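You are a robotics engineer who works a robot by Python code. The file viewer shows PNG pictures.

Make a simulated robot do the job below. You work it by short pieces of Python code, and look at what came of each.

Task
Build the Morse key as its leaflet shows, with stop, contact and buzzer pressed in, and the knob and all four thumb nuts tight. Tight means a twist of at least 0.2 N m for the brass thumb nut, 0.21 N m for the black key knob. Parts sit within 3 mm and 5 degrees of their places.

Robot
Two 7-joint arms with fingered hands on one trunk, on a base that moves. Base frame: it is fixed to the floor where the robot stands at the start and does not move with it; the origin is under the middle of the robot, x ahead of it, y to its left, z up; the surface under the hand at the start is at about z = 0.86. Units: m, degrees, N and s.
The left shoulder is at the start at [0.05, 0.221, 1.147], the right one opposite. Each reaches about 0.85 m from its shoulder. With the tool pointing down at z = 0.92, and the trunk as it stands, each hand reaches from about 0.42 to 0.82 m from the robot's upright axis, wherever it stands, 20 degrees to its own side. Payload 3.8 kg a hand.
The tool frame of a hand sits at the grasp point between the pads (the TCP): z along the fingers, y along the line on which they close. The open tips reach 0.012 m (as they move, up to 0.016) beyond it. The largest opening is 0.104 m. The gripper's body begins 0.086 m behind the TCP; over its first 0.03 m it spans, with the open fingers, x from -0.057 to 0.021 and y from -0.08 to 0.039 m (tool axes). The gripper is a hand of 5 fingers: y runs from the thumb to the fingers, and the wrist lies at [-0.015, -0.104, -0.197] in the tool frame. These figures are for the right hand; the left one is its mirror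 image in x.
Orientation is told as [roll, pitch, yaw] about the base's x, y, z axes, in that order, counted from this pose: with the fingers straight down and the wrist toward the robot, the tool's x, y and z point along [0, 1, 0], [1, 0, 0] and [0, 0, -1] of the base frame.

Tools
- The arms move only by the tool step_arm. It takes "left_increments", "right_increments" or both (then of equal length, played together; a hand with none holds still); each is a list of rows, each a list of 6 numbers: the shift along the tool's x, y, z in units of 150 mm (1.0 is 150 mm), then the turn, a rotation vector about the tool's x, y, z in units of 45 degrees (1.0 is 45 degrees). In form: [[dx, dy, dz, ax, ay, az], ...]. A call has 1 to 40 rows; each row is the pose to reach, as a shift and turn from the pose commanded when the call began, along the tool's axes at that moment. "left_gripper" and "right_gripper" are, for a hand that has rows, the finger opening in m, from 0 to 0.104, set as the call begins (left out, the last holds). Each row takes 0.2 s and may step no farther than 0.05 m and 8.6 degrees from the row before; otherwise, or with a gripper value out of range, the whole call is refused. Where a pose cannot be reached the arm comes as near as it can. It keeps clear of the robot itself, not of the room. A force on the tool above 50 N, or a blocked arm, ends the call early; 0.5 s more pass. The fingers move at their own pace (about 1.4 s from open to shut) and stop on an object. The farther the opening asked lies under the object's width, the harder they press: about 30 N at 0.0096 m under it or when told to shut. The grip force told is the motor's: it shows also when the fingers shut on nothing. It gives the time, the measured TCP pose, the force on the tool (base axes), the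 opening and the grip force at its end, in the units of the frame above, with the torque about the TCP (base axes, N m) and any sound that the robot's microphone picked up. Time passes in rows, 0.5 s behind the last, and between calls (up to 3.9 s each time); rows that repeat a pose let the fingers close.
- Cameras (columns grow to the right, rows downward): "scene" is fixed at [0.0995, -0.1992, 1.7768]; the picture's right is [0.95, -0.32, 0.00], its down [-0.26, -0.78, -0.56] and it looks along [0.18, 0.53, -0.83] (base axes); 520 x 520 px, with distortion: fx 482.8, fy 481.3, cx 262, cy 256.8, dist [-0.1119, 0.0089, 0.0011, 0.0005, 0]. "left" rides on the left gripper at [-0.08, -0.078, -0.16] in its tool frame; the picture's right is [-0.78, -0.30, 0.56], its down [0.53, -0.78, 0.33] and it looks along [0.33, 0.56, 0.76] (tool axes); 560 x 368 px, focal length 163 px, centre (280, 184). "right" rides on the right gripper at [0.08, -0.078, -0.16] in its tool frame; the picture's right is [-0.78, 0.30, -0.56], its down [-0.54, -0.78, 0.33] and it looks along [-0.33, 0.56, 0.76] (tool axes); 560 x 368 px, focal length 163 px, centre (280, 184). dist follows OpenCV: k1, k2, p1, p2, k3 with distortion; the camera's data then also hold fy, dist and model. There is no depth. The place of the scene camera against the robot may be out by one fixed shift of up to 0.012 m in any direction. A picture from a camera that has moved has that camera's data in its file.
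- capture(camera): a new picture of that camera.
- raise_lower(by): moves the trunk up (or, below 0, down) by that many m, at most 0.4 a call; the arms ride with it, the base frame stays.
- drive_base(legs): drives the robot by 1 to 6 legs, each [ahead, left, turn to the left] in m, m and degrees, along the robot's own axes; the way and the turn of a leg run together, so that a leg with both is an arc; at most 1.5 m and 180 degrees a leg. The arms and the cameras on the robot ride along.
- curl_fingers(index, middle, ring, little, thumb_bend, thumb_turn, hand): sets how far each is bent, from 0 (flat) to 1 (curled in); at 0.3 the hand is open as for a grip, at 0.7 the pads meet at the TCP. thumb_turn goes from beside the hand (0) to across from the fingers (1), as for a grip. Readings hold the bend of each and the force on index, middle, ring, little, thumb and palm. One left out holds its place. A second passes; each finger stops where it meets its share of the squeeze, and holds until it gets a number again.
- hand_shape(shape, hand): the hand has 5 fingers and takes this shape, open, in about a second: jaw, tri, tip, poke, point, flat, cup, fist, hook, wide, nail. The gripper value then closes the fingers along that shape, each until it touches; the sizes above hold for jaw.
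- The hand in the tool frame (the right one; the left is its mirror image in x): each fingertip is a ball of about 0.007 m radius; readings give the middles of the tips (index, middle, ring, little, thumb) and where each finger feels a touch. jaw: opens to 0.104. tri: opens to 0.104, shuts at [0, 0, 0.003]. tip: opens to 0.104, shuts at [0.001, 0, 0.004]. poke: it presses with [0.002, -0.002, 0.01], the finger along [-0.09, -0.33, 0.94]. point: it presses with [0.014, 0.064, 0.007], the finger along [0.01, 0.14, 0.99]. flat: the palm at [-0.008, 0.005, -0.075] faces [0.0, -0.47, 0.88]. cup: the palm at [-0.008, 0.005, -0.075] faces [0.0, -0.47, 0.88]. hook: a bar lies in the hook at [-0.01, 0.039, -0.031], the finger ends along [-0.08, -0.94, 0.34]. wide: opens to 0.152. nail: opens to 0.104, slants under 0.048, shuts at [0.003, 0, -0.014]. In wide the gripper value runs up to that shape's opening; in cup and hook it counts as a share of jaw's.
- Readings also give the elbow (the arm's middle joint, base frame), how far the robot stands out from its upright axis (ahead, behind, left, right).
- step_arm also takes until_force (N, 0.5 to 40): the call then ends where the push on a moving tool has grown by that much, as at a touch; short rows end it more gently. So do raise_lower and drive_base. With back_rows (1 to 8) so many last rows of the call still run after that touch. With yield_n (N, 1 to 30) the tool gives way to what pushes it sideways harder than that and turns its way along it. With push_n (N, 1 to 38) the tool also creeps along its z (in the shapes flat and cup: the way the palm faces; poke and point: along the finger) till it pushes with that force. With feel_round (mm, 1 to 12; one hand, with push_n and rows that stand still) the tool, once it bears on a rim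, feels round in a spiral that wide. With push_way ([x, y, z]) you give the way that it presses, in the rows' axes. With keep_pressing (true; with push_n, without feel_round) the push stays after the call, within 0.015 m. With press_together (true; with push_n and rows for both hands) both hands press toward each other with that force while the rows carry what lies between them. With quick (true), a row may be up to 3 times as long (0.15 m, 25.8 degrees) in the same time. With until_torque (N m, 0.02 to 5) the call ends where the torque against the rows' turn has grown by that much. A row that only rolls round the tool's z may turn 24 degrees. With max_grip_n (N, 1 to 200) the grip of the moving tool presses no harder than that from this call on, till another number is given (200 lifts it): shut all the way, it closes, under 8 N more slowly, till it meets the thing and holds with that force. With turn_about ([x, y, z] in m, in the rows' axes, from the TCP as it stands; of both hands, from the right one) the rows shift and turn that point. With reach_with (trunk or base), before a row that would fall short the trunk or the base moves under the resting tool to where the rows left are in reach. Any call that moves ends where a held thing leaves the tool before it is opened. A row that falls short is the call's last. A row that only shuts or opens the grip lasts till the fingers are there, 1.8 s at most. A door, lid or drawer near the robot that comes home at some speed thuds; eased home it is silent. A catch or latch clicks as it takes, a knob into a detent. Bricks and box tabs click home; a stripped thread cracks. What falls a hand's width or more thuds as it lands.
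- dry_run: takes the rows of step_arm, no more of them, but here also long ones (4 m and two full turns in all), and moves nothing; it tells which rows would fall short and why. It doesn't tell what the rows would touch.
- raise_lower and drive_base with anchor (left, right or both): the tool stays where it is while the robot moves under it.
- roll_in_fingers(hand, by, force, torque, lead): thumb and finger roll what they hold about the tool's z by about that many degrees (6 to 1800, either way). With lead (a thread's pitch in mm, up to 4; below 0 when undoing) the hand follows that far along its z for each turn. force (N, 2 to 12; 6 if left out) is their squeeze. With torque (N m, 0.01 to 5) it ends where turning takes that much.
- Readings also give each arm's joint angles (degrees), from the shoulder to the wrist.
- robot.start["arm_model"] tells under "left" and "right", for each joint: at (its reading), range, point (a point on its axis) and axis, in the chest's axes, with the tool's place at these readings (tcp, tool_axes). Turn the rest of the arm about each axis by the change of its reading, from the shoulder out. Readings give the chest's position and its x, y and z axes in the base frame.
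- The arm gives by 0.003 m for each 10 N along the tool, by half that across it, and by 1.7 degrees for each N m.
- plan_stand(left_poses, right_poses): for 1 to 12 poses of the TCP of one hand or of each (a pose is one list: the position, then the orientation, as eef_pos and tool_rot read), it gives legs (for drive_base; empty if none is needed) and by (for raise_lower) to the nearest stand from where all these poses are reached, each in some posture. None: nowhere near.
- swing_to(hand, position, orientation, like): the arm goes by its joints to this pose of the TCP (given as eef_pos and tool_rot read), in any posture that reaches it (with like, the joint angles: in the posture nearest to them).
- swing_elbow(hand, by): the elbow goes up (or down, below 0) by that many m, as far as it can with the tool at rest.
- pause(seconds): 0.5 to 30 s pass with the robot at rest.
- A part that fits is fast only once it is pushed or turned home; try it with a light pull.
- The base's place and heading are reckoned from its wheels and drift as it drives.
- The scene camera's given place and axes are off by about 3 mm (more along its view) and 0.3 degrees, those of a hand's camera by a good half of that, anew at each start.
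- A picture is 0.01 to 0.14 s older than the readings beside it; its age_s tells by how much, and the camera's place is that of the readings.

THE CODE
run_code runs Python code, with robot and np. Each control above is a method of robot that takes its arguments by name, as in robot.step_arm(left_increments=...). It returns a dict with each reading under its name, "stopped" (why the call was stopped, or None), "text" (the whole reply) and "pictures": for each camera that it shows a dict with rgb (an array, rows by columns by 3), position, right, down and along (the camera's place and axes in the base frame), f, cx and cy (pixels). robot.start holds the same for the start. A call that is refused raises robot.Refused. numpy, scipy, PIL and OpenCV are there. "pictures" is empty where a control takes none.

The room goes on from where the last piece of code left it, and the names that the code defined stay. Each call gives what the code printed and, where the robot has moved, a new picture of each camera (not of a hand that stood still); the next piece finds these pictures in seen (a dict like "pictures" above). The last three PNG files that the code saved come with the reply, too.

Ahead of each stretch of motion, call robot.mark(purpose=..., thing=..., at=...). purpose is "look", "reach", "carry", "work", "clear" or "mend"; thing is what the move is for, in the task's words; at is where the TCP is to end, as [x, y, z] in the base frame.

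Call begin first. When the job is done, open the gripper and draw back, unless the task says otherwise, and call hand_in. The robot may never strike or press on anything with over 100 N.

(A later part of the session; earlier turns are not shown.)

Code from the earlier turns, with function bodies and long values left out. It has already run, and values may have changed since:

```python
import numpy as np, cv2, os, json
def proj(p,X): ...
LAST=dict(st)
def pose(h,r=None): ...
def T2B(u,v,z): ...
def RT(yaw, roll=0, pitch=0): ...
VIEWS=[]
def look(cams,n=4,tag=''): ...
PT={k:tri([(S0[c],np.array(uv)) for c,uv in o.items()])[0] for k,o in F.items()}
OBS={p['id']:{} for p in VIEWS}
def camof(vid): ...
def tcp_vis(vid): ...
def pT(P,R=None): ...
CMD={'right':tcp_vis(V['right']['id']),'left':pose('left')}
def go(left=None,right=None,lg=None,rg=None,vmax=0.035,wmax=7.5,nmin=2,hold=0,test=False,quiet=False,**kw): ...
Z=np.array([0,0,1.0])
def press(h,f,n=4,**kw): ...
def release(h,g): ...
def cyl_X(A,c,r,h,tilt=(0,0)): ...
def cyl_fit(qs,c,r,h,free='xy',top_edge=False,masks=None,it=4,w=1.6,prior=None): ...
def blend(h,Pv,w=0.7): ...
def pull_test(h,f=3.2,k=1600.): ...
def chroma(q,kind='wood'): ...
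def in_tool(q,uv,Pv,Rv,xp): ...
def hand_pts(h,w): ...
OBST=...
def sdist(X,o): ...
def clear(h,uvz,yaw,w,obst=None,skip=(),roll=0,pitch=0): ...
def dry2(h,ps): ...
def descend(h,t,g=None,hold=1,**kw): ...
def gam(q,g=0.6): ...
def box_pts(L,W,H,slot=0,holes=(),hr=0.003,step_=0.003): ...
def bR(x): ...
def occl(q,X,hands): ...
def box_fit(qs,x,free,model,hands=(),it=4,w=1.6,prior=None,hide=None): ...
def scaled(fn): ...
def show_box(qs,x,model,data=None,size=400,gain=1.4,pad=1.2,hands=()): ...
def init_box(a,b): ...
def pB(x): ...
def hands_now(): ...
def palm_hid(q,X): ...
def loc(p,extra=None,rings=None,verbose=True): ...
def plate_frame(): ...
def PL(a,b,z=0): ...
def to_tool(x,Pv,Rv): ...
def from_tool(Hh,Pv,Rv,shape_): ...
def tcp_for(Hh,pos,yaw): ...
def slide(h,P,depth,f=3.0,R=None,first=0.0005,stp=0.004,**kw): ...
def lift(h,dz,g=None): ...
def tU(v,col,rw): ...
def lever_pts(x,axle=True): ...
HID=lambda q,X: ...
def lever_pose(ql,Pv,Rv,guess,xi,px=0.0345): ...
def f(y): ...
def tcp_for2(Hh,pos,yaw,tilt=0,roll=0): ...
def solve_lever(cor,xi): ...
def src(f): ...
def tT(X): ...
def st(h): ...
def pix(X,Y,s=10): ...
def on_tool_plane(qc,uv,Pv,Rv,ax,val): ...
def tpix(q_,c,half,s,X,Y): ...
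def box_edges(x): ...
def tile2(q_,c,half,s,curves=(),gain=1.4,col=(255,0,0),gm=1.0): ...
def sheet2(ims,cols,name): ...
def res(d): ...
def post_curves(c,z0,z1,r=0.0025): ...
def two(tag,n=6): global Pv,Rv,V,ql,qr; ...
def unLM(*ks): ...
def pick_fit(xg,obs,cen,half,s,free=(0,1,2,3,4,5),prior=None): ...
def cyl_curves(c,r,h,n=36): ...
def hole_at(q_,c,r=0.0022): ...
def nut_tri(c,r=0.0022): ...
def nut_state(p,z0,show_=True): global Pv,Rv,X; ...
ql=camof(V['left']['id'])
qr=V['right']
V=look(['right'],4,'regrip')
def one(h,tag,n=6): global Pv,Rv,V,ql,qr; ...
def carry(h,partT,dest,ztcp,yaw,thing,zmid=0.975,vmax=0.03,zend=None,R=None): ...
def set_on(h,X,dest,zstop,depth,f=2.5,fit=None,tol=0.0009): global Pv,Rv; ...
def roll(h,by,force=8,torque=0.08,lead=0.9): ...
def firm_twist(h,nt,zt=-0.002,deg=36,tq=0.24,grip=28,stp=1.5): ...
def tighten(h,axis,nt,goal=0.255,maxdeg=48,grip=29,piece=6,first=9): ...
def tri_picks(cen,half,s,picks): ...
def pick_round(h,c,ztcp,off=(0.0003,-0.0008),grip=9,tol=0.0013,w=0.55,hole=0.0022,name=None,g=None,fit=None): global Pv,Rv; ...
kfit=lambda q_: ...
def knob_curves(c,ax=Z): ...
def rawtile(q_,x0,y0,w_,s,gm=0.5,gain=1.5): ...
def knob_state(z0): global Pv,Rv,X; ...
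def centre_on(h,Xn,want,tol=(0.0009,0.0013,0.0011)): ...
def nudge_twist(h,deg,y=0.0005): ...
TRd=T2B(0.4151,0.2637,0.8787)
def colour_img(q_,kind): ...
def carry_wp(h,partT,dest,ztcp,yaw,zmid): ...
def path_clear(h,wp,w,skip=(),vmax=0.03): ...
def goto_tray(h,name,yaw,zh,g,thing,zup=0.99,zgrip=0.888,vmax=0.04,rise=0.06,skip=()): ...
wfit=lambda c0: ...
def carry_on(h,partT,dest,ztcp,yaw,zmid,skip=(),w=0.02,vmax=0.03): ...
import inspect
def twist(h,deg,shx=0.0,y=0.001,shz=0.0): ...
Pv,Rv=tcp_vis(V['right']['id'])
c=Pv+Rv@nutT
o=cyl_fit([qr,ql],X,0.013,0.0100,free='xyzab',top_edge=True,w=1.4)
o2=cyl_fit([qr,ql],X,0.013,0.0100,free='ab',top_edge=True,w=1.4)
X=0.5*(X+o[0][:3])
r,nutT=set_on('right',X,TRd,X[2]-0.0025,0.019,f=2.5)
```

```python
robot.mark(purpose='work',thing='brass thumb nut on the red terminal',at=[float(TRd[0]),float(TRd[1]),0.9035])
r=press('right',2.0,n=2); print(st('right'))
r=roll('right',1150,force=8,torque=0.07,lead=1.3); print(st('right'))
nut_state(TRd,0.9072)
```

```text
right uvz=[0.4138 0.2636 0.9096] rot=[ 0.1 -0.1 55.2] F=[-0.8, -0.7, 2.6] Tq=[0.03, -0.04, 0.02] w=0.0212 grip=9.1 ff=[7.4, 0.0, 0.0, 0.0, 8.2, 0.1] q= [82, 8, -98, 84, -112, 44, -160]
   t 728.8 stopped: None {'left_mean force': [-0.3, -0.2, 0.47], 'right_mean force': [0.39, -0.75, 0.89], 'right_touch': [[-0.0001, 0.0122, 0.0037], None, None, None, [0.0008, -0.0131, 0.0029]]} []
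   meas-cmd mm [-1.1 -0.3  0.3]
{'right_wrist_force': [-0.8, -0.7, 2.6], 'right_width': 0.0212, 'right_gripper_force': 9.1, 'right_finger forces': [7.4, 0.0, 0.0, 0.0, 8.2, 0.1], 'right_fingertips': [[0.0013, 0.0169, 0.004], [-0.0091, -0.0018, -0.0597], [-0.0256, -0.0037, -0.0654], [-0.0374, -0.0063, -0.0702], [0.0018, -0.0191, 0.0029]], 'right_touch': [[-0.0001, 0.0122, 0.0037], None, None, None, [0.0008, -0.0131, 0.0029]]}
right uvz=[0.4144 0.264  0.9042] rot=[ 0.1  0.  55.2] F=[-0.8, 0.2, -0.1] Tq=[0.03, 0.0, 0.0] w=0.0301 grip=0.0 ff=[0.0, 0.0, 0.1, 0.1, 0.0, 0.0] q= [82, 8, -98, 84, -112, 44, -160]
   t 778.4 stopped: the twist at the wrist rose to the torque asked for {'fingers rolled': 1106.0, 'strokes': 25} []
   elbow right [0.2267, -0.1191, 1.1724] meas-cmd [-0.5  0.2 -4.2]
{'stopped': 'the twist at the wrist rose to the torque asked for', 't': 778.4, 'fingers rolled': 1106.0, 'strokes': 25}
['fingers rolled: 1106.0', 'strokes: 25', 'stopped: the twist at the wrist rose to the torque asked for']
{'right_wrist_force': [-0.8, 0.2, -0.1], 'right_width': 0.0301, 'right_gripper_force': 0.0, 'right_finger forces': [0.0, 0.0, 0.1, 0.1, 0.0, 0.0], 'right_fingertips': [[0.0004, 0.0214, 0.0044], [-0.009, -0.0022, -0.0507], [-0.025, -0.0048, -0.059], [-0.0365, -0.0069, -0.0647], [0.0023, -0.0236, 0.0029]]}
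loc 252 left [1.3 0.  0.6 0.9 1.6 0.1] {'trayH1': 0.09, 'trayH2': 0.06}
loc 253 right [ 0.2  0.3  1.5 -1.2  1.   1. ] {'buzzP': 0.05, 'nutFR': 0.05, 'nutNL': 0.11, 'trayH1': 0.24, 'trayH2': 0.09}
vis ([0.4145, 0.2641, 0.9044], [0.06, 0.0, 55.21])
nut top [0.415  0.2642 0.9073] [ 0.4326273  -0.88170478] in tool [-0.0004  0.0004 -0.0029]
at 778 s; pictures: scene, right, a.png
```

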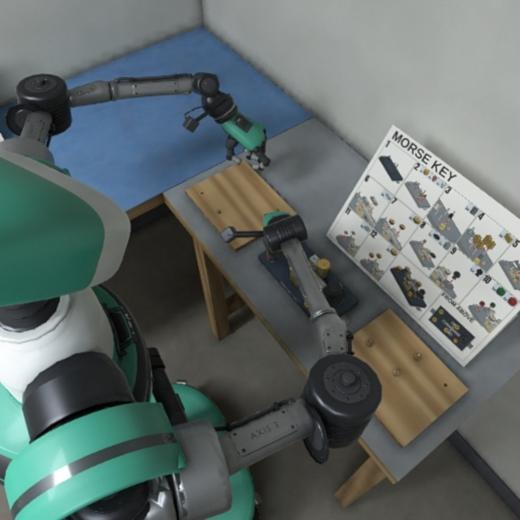

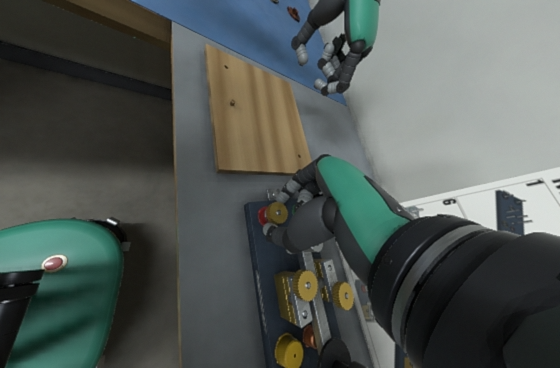

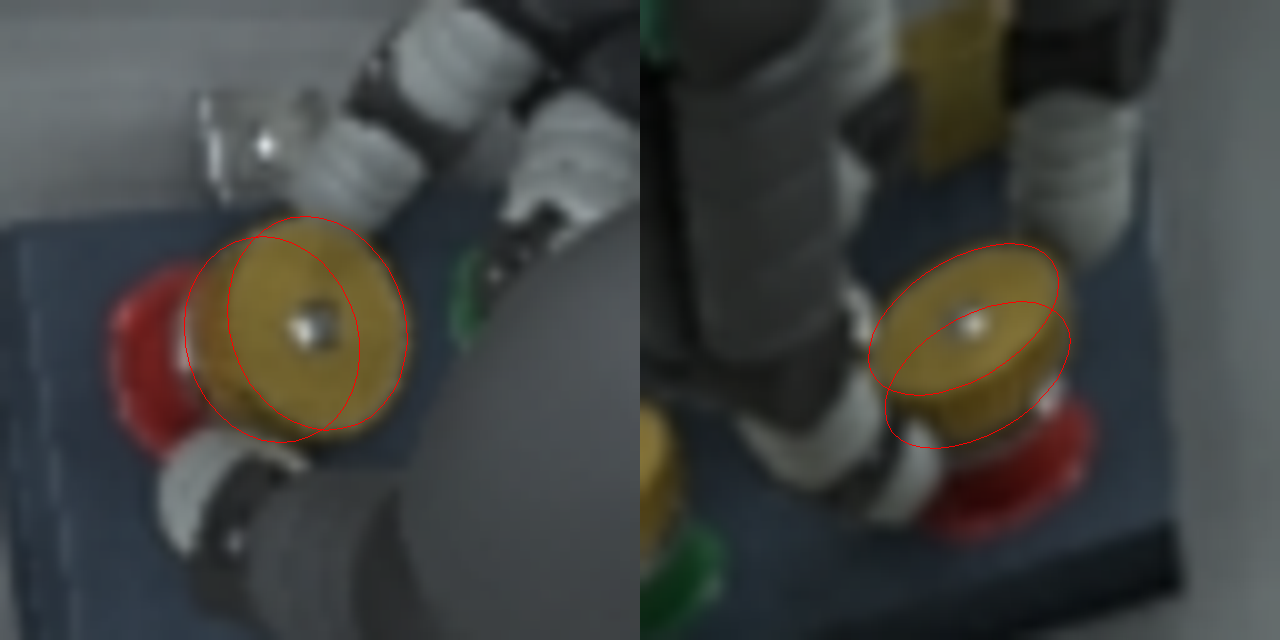

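```python
nt=Rv.T@(X-Pv)
out=tighten('right',np.r_[0.5*(TRd[:2]+X[:2]),0.907],nt,goal=0.265,maxdeg=36)
print(pT(*pose('right')), LAST['right_torque'])
```

```text
right uvz=[0.4132 0.2644 0.9048] rot=[ 0.2  0.  55.2] F=[-1.7, 0.8, 0.0] Tq=[0.02, 0.05, 0.03] w=0.0202 grip=13.6 ff=[18.6, 0.0, 0.0, 0.1, 18.3, 0.0] q= [82, 8, -98, 84, -112, 44, -160]
   t 779.7 stopped: None {'left_mean force': [-0.36, 0.06, -0.42], 'right_mean force': [-0.82, 0.55, 0.27], 'right_touch': [[0.0005, 0.0118, 0.0037], None, None, None, [0.0005, -0.0126, 0.0032]]} []
   meas-cmd mm [-1.1  0.4  0.6]
{'right_wrist_force': [-1.7, 0.8, 0.0], 'right_width': 0.0202, 'right_gripper_force': 13.6, 'right_finger forces': [18.6, 0.0, 0.0, 0.1, 18.3, 0.0], 'right_fingertips': [[0.0023, 0.0159, 0.0045], [-0.0083, -0.0031, -0.0529], [-0.0248, -0.0075, -0.0614], [-0.0357, -0.0081, -0.066], [0.0005, -0.0183, 0.0028]], 'right_touch': [[0.0005, 0.0118, 0.0037], None, None, None, [0.0005, -0.0126, 0.0032]]}
8.6 tq 0.103 rel [-2.6 -0.5] F [ 3.6 -0.3 -0.1] ff 27.1 26.3 tips [ 1.5 16.5  3.5] [ -2.5 -17.1   1.7] touch [-0.0012, 0.0115, 0.0034] [-0.0018, -0.0136, 0.0018] None None
14.3 tq 0.164 rel [-1.9  0.9] F [ 5.5  0.5 -0.3] ff 28.6 25.4 tips [ 1.5 16.5  3.5] [  0.1 -17.8   2.3] touch [-0.0005, 0.0132, 0.0041] [-0.0015, -0.0132, 0.0026] None None
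20.4 tq 0.159 rel [ 0.3 -0. ] F [ 3.8 -2.8  0.8] ff 25.1 27.3 tips [ 1.5 16.5  3.5] [  1.6 -18.3   3.1] touch [0.0003, 0.0125, 0.0044] [0.0009, -0.0128, 0.0029] None None
26.3 tq 0.183 rel [-0.6 -0.9] F [ 2.8 -1.4  1.3] ff 26.4 28.4 tips [ 1.5 16.5  3.5] [ -0.5 -16.2   3.1] touch [0.0011, 0.0121, 0.0038] [0.0, -0.0126, 0.0024] None None
32.2 tq 0.214 rel [-0.8 -0.9] F [ 1.8 -2.5 -0.3] ff 26.7 29.2 tips [ 1.5 16.5  3.5] [ -1.2 -16.4   2.3] touch [0.0004, 0.0116, 0.0046] [-0.002, -0.0126, 0.0023] None None
38.5 tq 0.242 rel [ 0.7 -0.7] F [ 3.  -0.5  0.2] ff 27.5 27.9 tips [ 1.5 16.5  3.5] [  1.2 -16.9   3.3] touch [0.0016, 0.0119, 0.0039] [0.0012, -0.0125, 0.0027] None None
([0.4147, 0.2637, 0.9043], [0.1, 0.1, 16.7]) [0.02, -0.03, 0.24]
at 787 s; pictures: scene, right
```

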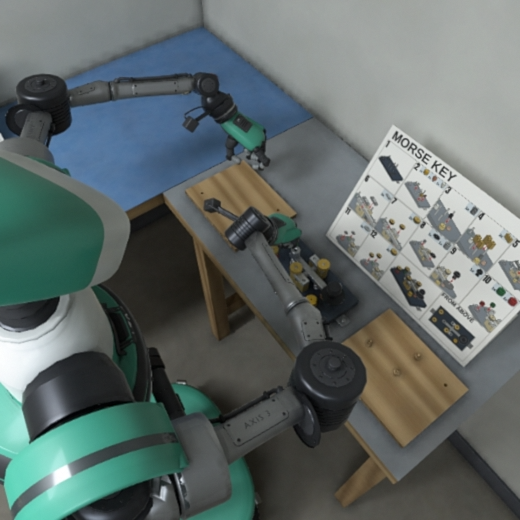

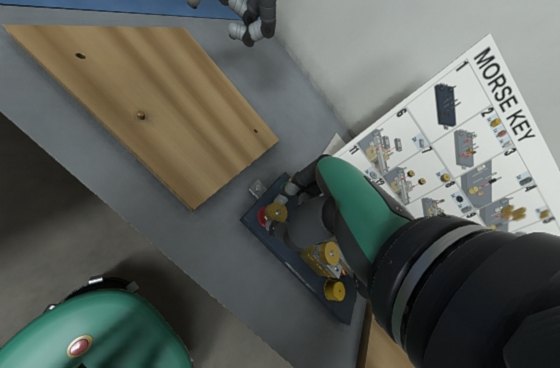

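```python
print(clear('right',(0.4151,0.2637,0.9043),9,0.018,skip=('red','tR')),clear('right',(0.4151,0.2637,0.9043),9,0.032,skip=('red','tR')))
r=twist('right',7,shx=0.0,y=0.0)
```

```text
[(7.3, 'weight', 'ring'), (11.9, 'green', 'index'), (17.1, 'pin', 'ring')] [(5.6, 'green', 'index'), (7.3, 'weight', 'ring'), (15.5, 'tG', 'index')]
([0.4148, 0.2636, 0.9043], [0.2, -0.1, 9.7]) tq [-0.01, -0.02, 0.25] F [ 1.3 -1.1 -0.5] ff [27.4, 0.0, 0.0, 0.0, 29.1, 0.0] tips [ 1.5 16.5  3.5] [  0.2 -17.5   3.4] touch [0.0015, 0.0116, 0.004] [0.0011, -0.0135, 0.0035] None None [79.6, 0.9, -97.4, 86.4, -140.3, 71.1, -101.3]
at 788 s; pictures: scene, right
```

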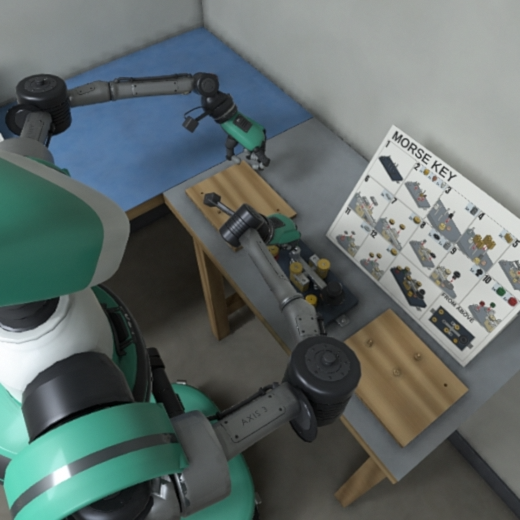

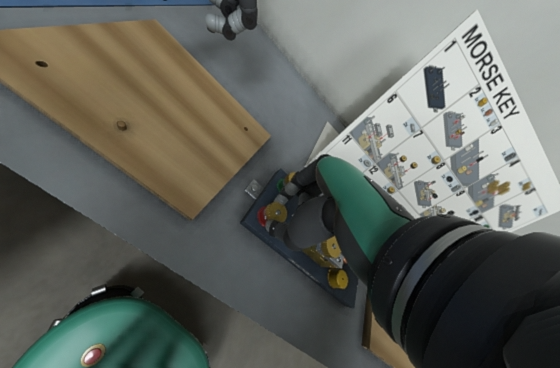

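```python
r=twist('right',4,shx=0.0,y=0.0)
```

```text
([0.4151, 0.2635, 0.9045], [0.0, 0.1, 6.0]) tq [0.01, -0.01, 0.31] F [ 1.6 -3.1 -1.4] ff [27.5, 0.1, 0.0, 0.1, 29.9, 0.1] tips [ 1.6 15.7  4.1] [  0.2 -17.5   3.4] touch [0.0003, 0.0128, 0.0041] [0.0011, -0.0127, 0.0029] None None [79.4, -0.4, -97.2, 85.3, -140.5, 73.7, -98.3]
at 789 s; pictures: scene, right
```

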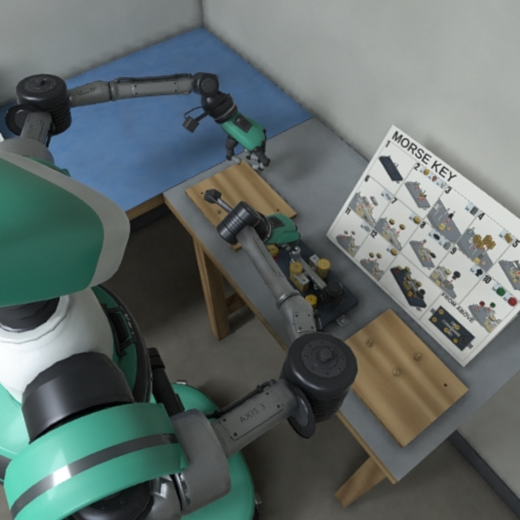

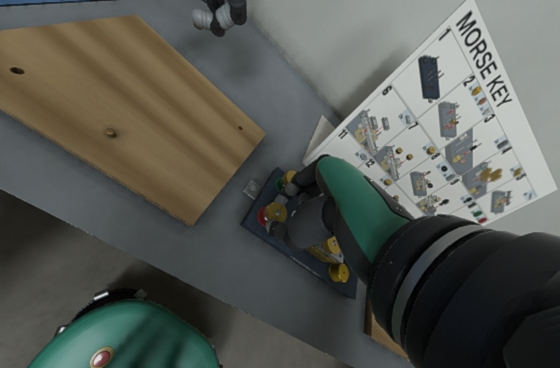

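```python
OBST['red']=('c',0.4151,0.2637,0.013,0.8787,0.9076)
end=T2B(0.39,-0.10,1.0)
robot.mark(purpose='clear',thing='finished Morse key',at=[float(x) for x in end])
r=release('right',0.031); print(st('right'))
CMD['right']=pose('right')
c0=tT(CMD['right'][0]); R0=CMD['right'][1]
wp=[(T2B(c0[0],c0[1],c0[2]+0.065),R0),(T2B(c0[0]-0.003,c0[1]-0.01,1.005),R0),(T2B(0.39,0.08,1.01),RT(8)),(end,RT(10))]
pc_=path_clear('right',wp,0.031,skip=('red','tR'),vmax=0.04); print(pc_)
assert pc_[0][0][0]>3
r=go(right=wp,vmax=0.04,hold=1); print(st('right'))
two('final',10)
qs_=camof(look(['scene'],8,'final scene')['scene']['id']) if False else None
ctr=T2B(0.444,0.18,0.90)
sheet2([tile2(qr,ctr,80,4,[],1.2),tile2(ql,ctr,80,4,[],1.2)],2,'a.png')
```

```text
right uvz=[0.4174 0.2626 0.9039] rot=[0.  0.2 5.4] F=[0.7, -0.2, 0.2] Tq=[0.04, -0.03, -0.01] w=0.0328 grip=0.0 ff=[0.0, 0.0, 0.0, 0.1, 0.0, 0.0] q= [79, -1, -97, 85, -140, 74, -98]
   t 790.7 stopped: None {'left_mean force': [-0.15, -0.09, -0.09], 'right_mean force': [-1.04, 0.04, 0.06]} []
   meas-cmd mm [ 2.4 -0.9 -0.6]
{'right_wrist_force': [0.7, -0.2, 0.2], 'right_width': 0.0328, 'right_gripper_force': 0.0, 'right_finger forces': [0.0, 0.0, 0.0, 0.1, 0.0, 0.0], 'right_fingertips': [[0.0001, 0.0223, 0.0045], [-0.0084, -0.0028, -0.048], [-0.0255, -0.0068, -0.0571], [-0.0371, -0.0076, -0.0638], [0.0004, -0.0247, 0.003]]}
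[((6.8, 'green', 'index'), [0.417, 0.263, 0.912]), ((23.5, 'green', 'index'), [0.417, 0.262, 0.935]), ((43.8, 'weight', 'index'), [0.417, 0.26, 0.972])]
right uvz=[ 0.3879 -0.0973  1.0002] rot=[-0.2 -0.1 32.8] F=[-0.1, -0.2, -0.2] Tq=[0.03, 0.01, -0.02] w=0.0324 grip=0.0 ff=[0.0, 0.0, 0.0, 0.1, 0.1, 0.0] q= [88, 70, -90, 117, -98, 50, -172]
   t 794.7 stopped: None {} []
   meas-cmd mm [-2.1  2.7  0.2]
{'right_wrist_force': [-0.1, -0.2, -0.2], 'right_width': 0.0324, 'right_gripper_force': 0.0, 'right_finger forces': [0.0, 0.0, 0.0, 0.1, 0.1, 0.0], 'right_fingertips': [[0.0001, 0.0223, 0.0045], [-0.0084, -0.0041, -0.0472], [-0.0249, -0.0068, -0.0545], [-0.0368, -0.0081, -0.0622], [0.0004, -0.0247, 0.003]]}
loc 254 left [   4.8  -14.7    4.  -109.9  -63.1 -153.4] {'nutFR': 1.82, 'nutNL': 0.02}
loc 255 right [   6.2   14.4    0.   108.7  -66.9 -154.7] {'nutFR': 0.55}
at 795 s; pictures: scene, right, a.png
```

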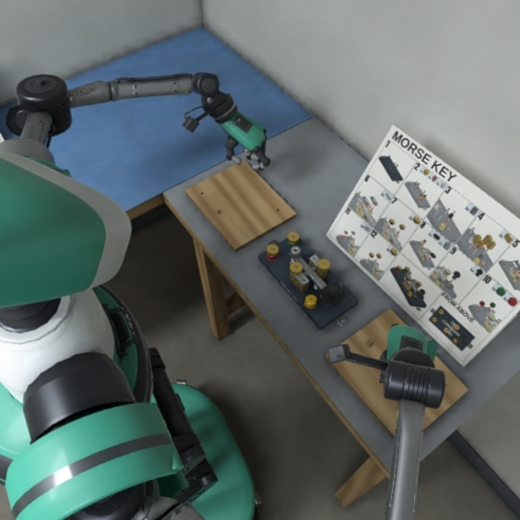

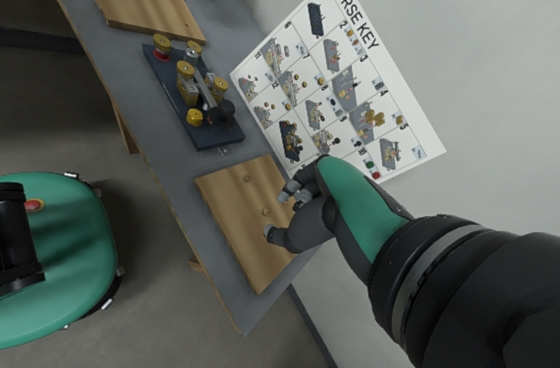

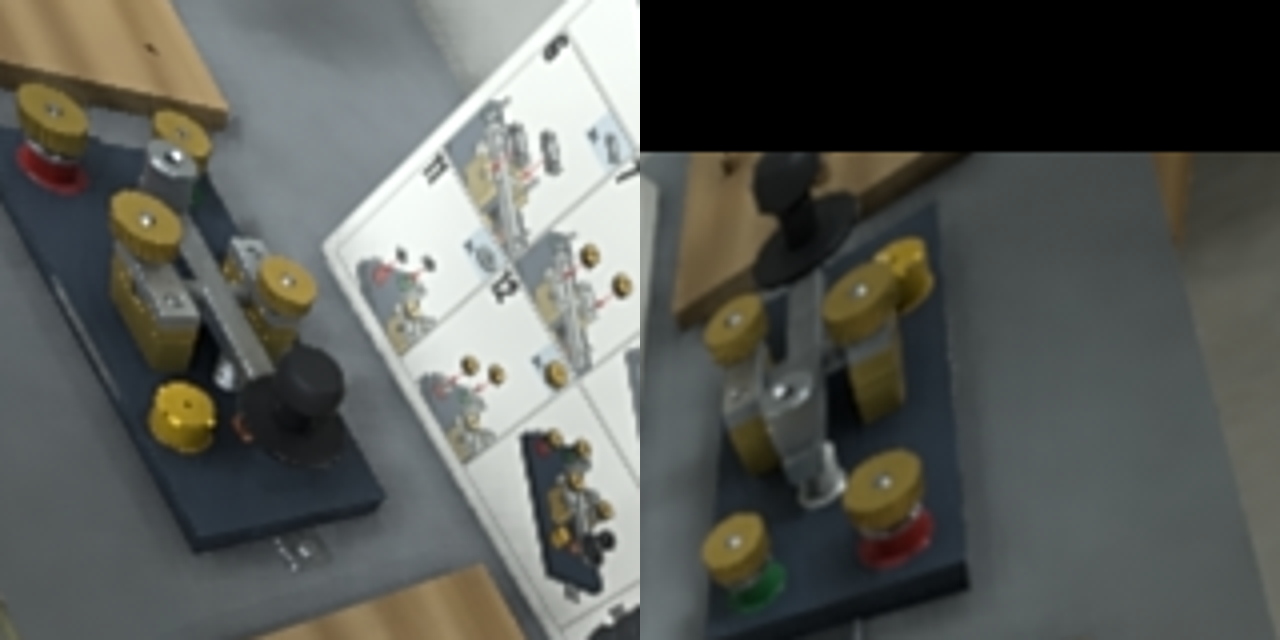

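```python
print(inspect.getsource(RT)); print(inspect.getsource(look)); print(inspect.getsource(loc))
R0=np.array([[0,1,0],[1,0,0],[0,0,-1.0]])
print(pT(*pose('right')), pT(CMD['right'][0],RT(10)))
two('final',10)
parts={'nutFR':((0.4698,0.1577,0.928),0.013,0.010),'nutNL':((0.4178,0.1857,0.928),0.013,0.010),'green':((0.473,0.2636,0.9073),0.013,0.010),'red':((0.4151,0.2637,0.9073),0.013,0.010),
'weight':((0.4435,0.2215,0.927),0.010,0.019),'disc':((0.4439,0.0951,0.9125),0.0245,0.003),'buzzer':((0.4088,0.1198,0.8946),0.012,0.015)}
cur=[]
for k,(p,r_,h_) in parts.items(): cur+=cyl_curves(T2B(*p),r_,h_)[:1]
ctr=T2B(0.444,0.18,0.90)
sheet2([tile2(qr,ctr,64,7,cur,1.3),tile2(ql,T2B(0.444,0.2,0.90),64,7,cur,1.3)],2,'a.png')
sheet2([tile2(qr,ctr,64,7,[],1.3),tile2(ql,T2B(0.444,0.2,0.90),64,7,[],1.3)],2,'b.png')
from PIL import Image
S=np.mean([robot.capture(camera='scene')['pictures']['scene']['rgb'].astype(float) for i in range(10)],0)
Image.fromarray(S[110:380,240:510].astype(np.uint8)).resize((1350,1350),Image.LANCZOS).save('c.png')
```

```text
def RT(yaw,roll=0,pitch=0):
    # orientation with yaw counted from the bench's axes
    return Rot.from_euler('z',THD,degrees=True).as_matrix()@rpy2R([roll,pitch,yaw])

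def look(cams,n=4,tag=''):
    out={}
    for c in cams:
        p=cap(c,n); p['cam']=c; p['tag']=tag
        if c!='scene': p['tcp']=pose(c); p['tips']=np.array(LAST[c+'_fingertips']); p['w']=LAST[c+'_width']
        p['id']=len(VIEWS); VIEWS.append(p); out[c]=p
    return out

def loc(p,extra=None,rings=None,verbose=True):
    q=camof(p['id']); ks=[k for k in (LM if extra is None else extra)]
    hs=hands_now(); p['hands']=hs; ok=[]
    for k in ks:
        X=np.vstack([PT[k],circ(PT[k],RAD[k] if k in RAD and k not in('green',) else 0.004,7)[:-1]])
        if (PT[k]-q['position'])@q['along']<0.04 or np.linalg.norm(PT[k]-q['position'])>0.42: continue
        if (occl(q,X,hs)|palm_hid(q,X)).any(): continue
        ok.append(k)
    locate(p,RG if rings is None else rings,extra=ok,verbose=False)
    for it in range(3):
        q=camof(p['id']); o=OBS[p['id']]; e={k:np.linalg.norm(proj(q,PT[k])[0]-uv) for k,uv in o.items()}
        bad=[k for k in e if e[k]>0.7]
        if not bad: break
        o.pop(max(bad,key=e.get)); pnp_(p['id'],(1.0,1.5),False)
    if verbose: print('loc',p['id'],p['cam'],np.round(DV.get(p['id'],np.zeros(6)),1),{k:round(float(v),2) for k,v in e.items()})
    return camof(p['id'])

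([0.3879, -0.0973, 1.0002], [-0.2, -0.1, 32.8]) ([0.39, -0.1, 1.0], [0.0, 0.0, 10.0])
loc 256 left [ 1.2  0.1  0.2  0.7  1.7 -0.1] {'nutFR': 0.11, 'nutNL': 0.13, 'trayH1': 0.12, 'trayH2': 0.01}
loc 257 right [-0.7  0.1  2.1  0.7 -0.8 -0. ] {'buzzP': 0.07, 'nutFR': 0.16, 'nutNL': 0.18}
at 795 s; pictures: a.png, b.png, c.png
```

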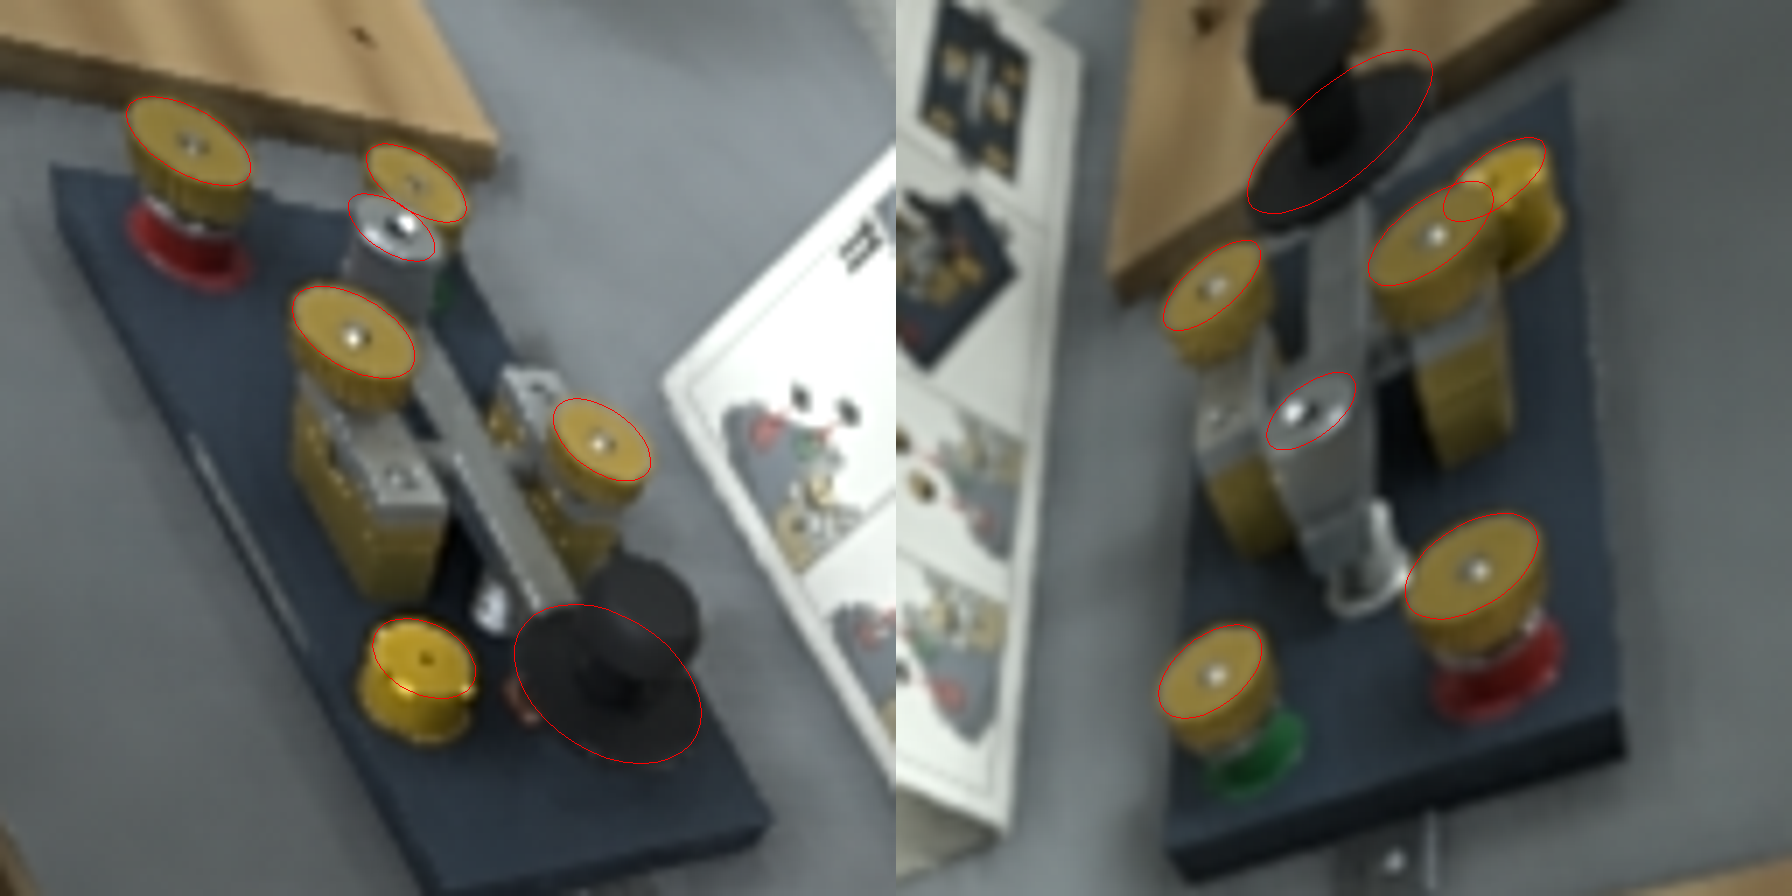

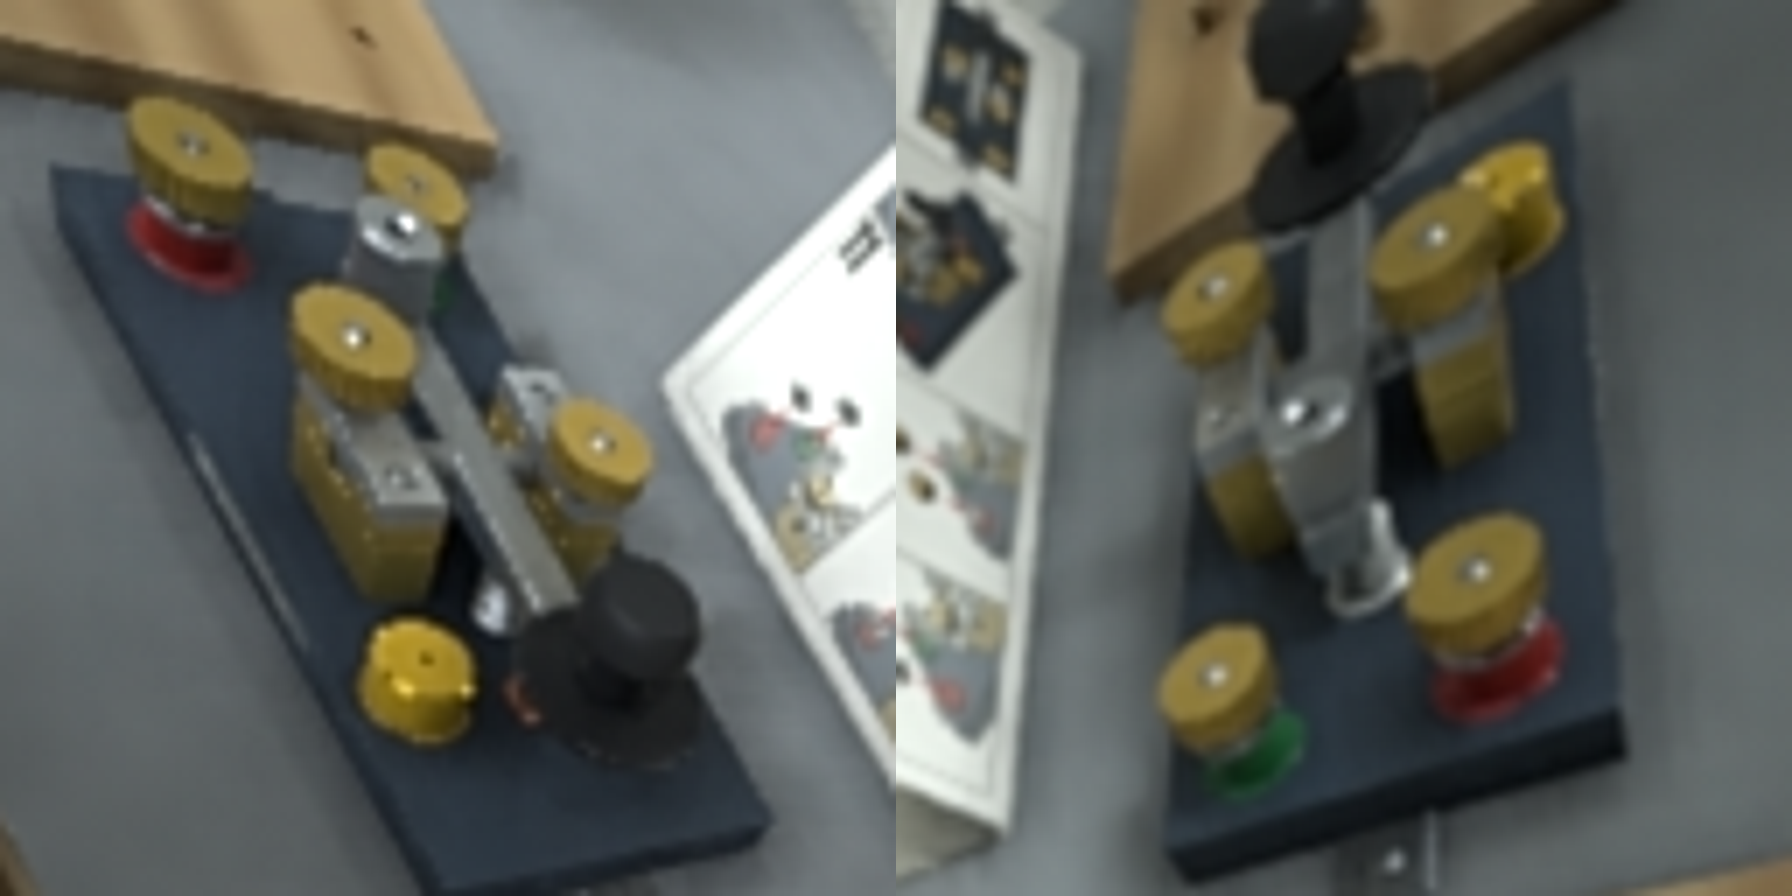

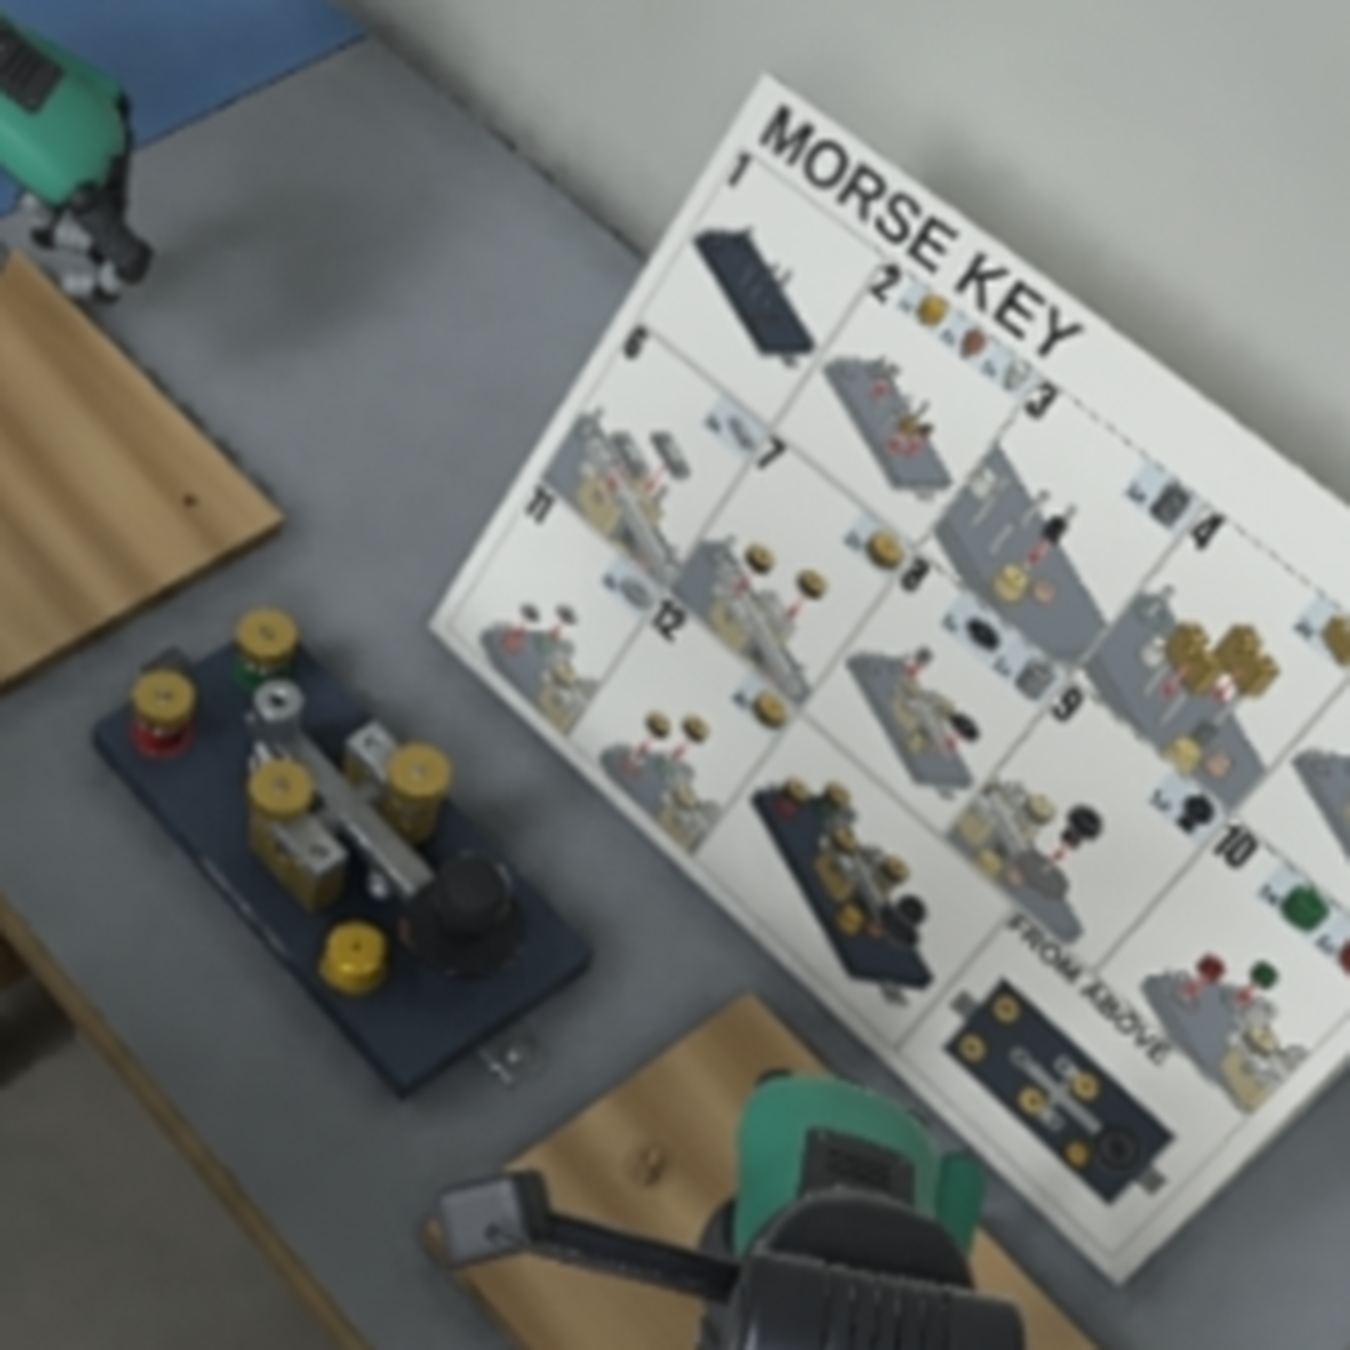

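```python
for k,(p,r_,h_) in parts.items():
    o=cyl_fit([qr,ql],T2B(*p),r_,h_,free='xyzab',top_edge=(k!='disc'),w=1.4)
    print(k,'off mm',np.round((tT(o[0][:3])-np.array(p))*1000,1),'tilt',np.round(np.degrees(o[0][5:7]),1),'res',round(o[2],2))
print(st('right')); print(st('left')); print(pT(*pose('left')))
```

```text
nutFR off mm [0.  0.2 0.1] tilt [-0.  -1.9] res 0.13
nutNL off mm [0.3 0.3 0. ] tilt [-0.2 -1.1] res 0.13
green off mm [-0.1 -0.  -0.3] tilt [ 0.3 -1.5] res 0.14
red off mm [ 0.2  0.1 -0.2] tilt [-0.4 -0.7] res 0.11
weight off mm [ 1.6  0.3 -0.4] tilt [-0.7 -0.3] res 0.18
disc off mm [ 0.7  1.3 -1.4] tilt [ 0.5 -0.4] res 0.15
buzzer off mm [-0.4  0.1 -0.8] tilt [ 0.1 -5.6] res 0.16
{'right_wrist_force': [-0.1, -0.2, -0.2], 'right_width': 0.0324, 'right_gripper_force': 0.0, 'right_finger forces': [0.0, 0.0, 0.0, 0.1, 0.1, 0.0], 'right_fingertips': [[0.0001, 0.0223, 0.0045], [-0.0084, -0.0041, -0.0472], [-0.0249, -0.0068, -0.0545], [-0.0368, -0.0081, -0.0622], [0.0004, -0.0247, 0.003]]}
{'left_wrist_force': [0.4, -0.1, -0.2], 'left_width': 0.0292, 'left_gripper_force': 0.0, 'left_finger forces': [0.1, 0.0, 0.0, 0.0, 0.0, 0.0], 'left_fingertips': [[-0.0022, 0.022, -0.0145], [0.0074, -0.0039, -0.0477], [0.0255, -0.0068, -0.0559], [0.0355, -0.0084, -0.0618], [-0.0018, -0.0225, -0.0155]]}
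([0.4927, 0.4705, 0.945], [0.2, 0.1, -60.3])
at 795 s; pictures: none, as the robot has not moved
```

```python
print(np.round(tT(PT['buzzP']),4))
B=T2B(0.4088,0.1198,0.8946)
ids=[i for i in range(150,len(VIEWS)) if VIEWS[i]['cam']=='right']
cand=[]
for i in ids:
    q=camof(i); d=np.linalg.norm(B-q['position']); uv=np.ravel(proj(q,B))
    if 25<uv[0]<535 and 20<uv[1]<350 and 'buzzP' in OBS.get(i,{}): cand.append((round(float(d),3),i,VIEWS[i]['tag'],np.round(uv).tolist()))
cand.sort(); print(cand[:20])
sel=[253,240,cand[0][1],cand[3][1]]
ims=[]
for i in sel:
    q=camof(i)
    cur=cyl_curves(B,0.0115,0.0159)[:1]+cyl_curves(T2B(0.4088,0.1198,0.8787),0.0135,0.002)[:1]
    ims.append(tile2(q,B-Z*0.008,24,10,cur,1.2))
sheet2(ims,2,'a.png')
```

```text
[0.4089 0.1197 0.8943]
[(0.18, 208, 'at washA', [131.0, 149.0]), (0.18, 209, 'gripped washA', [131.0, 149.0]), (0.199, 167, 'disc on stud', [237.0, 219.0]), (0.201, 207, 'over washA', [136.0, 160.0]), (0.205, 192, 'at green', [178.0, 112.0]), (0.205, 193, 'gripped green', [178.0, 113.0]), (0.205, 201, 'green gripped', [178.0, 113.0]), (0.205, 210, 'washA lifted', [138.0, 163.0]), (0.219, 165, 'disc over stud', [233.0, 222.0]), (0.222, 188, 'knob', [230.0, 222.0]), (0.222, 191, 'over green', [175.0, 126.0]), (0.223, 189, 'centred', [232.0, 221.0]), (0.224, 186, 'knob', [230.0, 222.0]), (0.227, 184, 'knob on stud', [230.0, 222.0]), (0.24, 182, 'knob over stud', [227.0, 225.0]), (0.242, 162, 'at disc', [26.0, 39.0]), (0.245, 157, 'nut', [289.0, 261.0]), (0.249, 218, 'at washB', [114.0, 48.0]), (0.249, 219, 'gripped washB', [114.0, 48.0]), (0.253, 225, 'washB on terminal', [327.0, 333.0])]
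at 795 s; pictures: a.png
```

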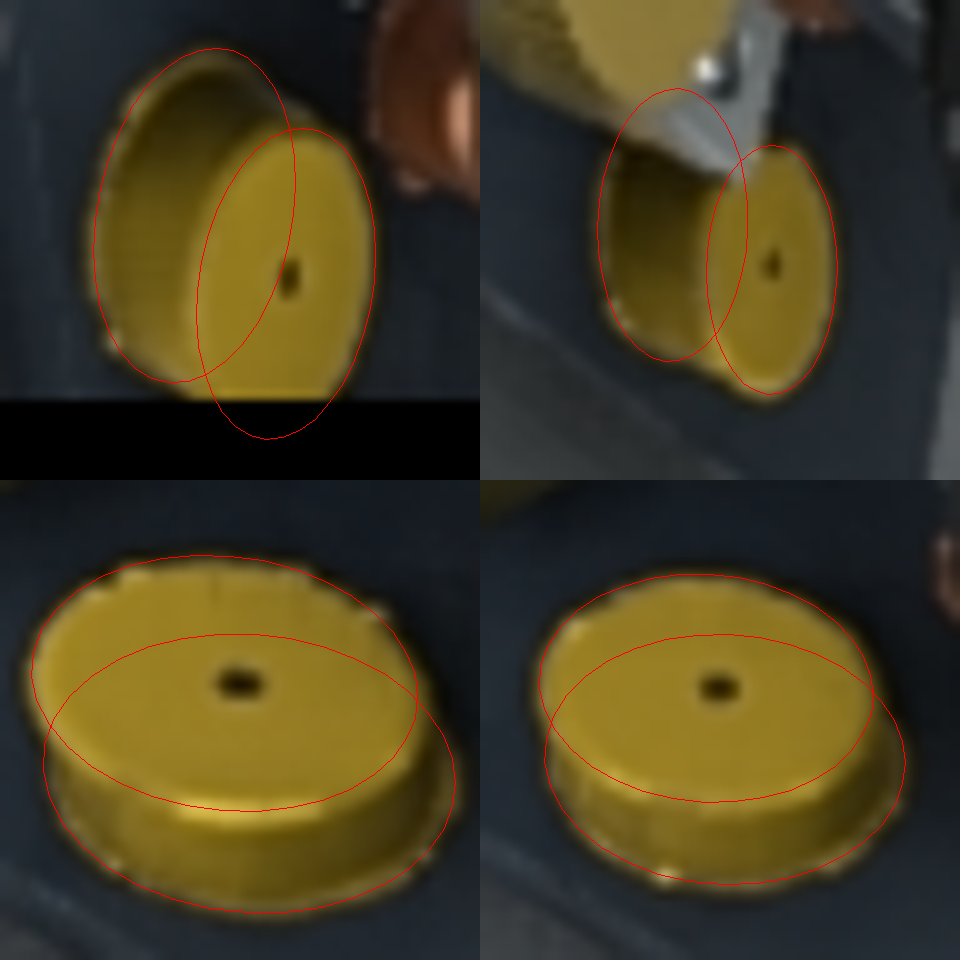

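Request:
hand_in()

```text
Handed in.
```

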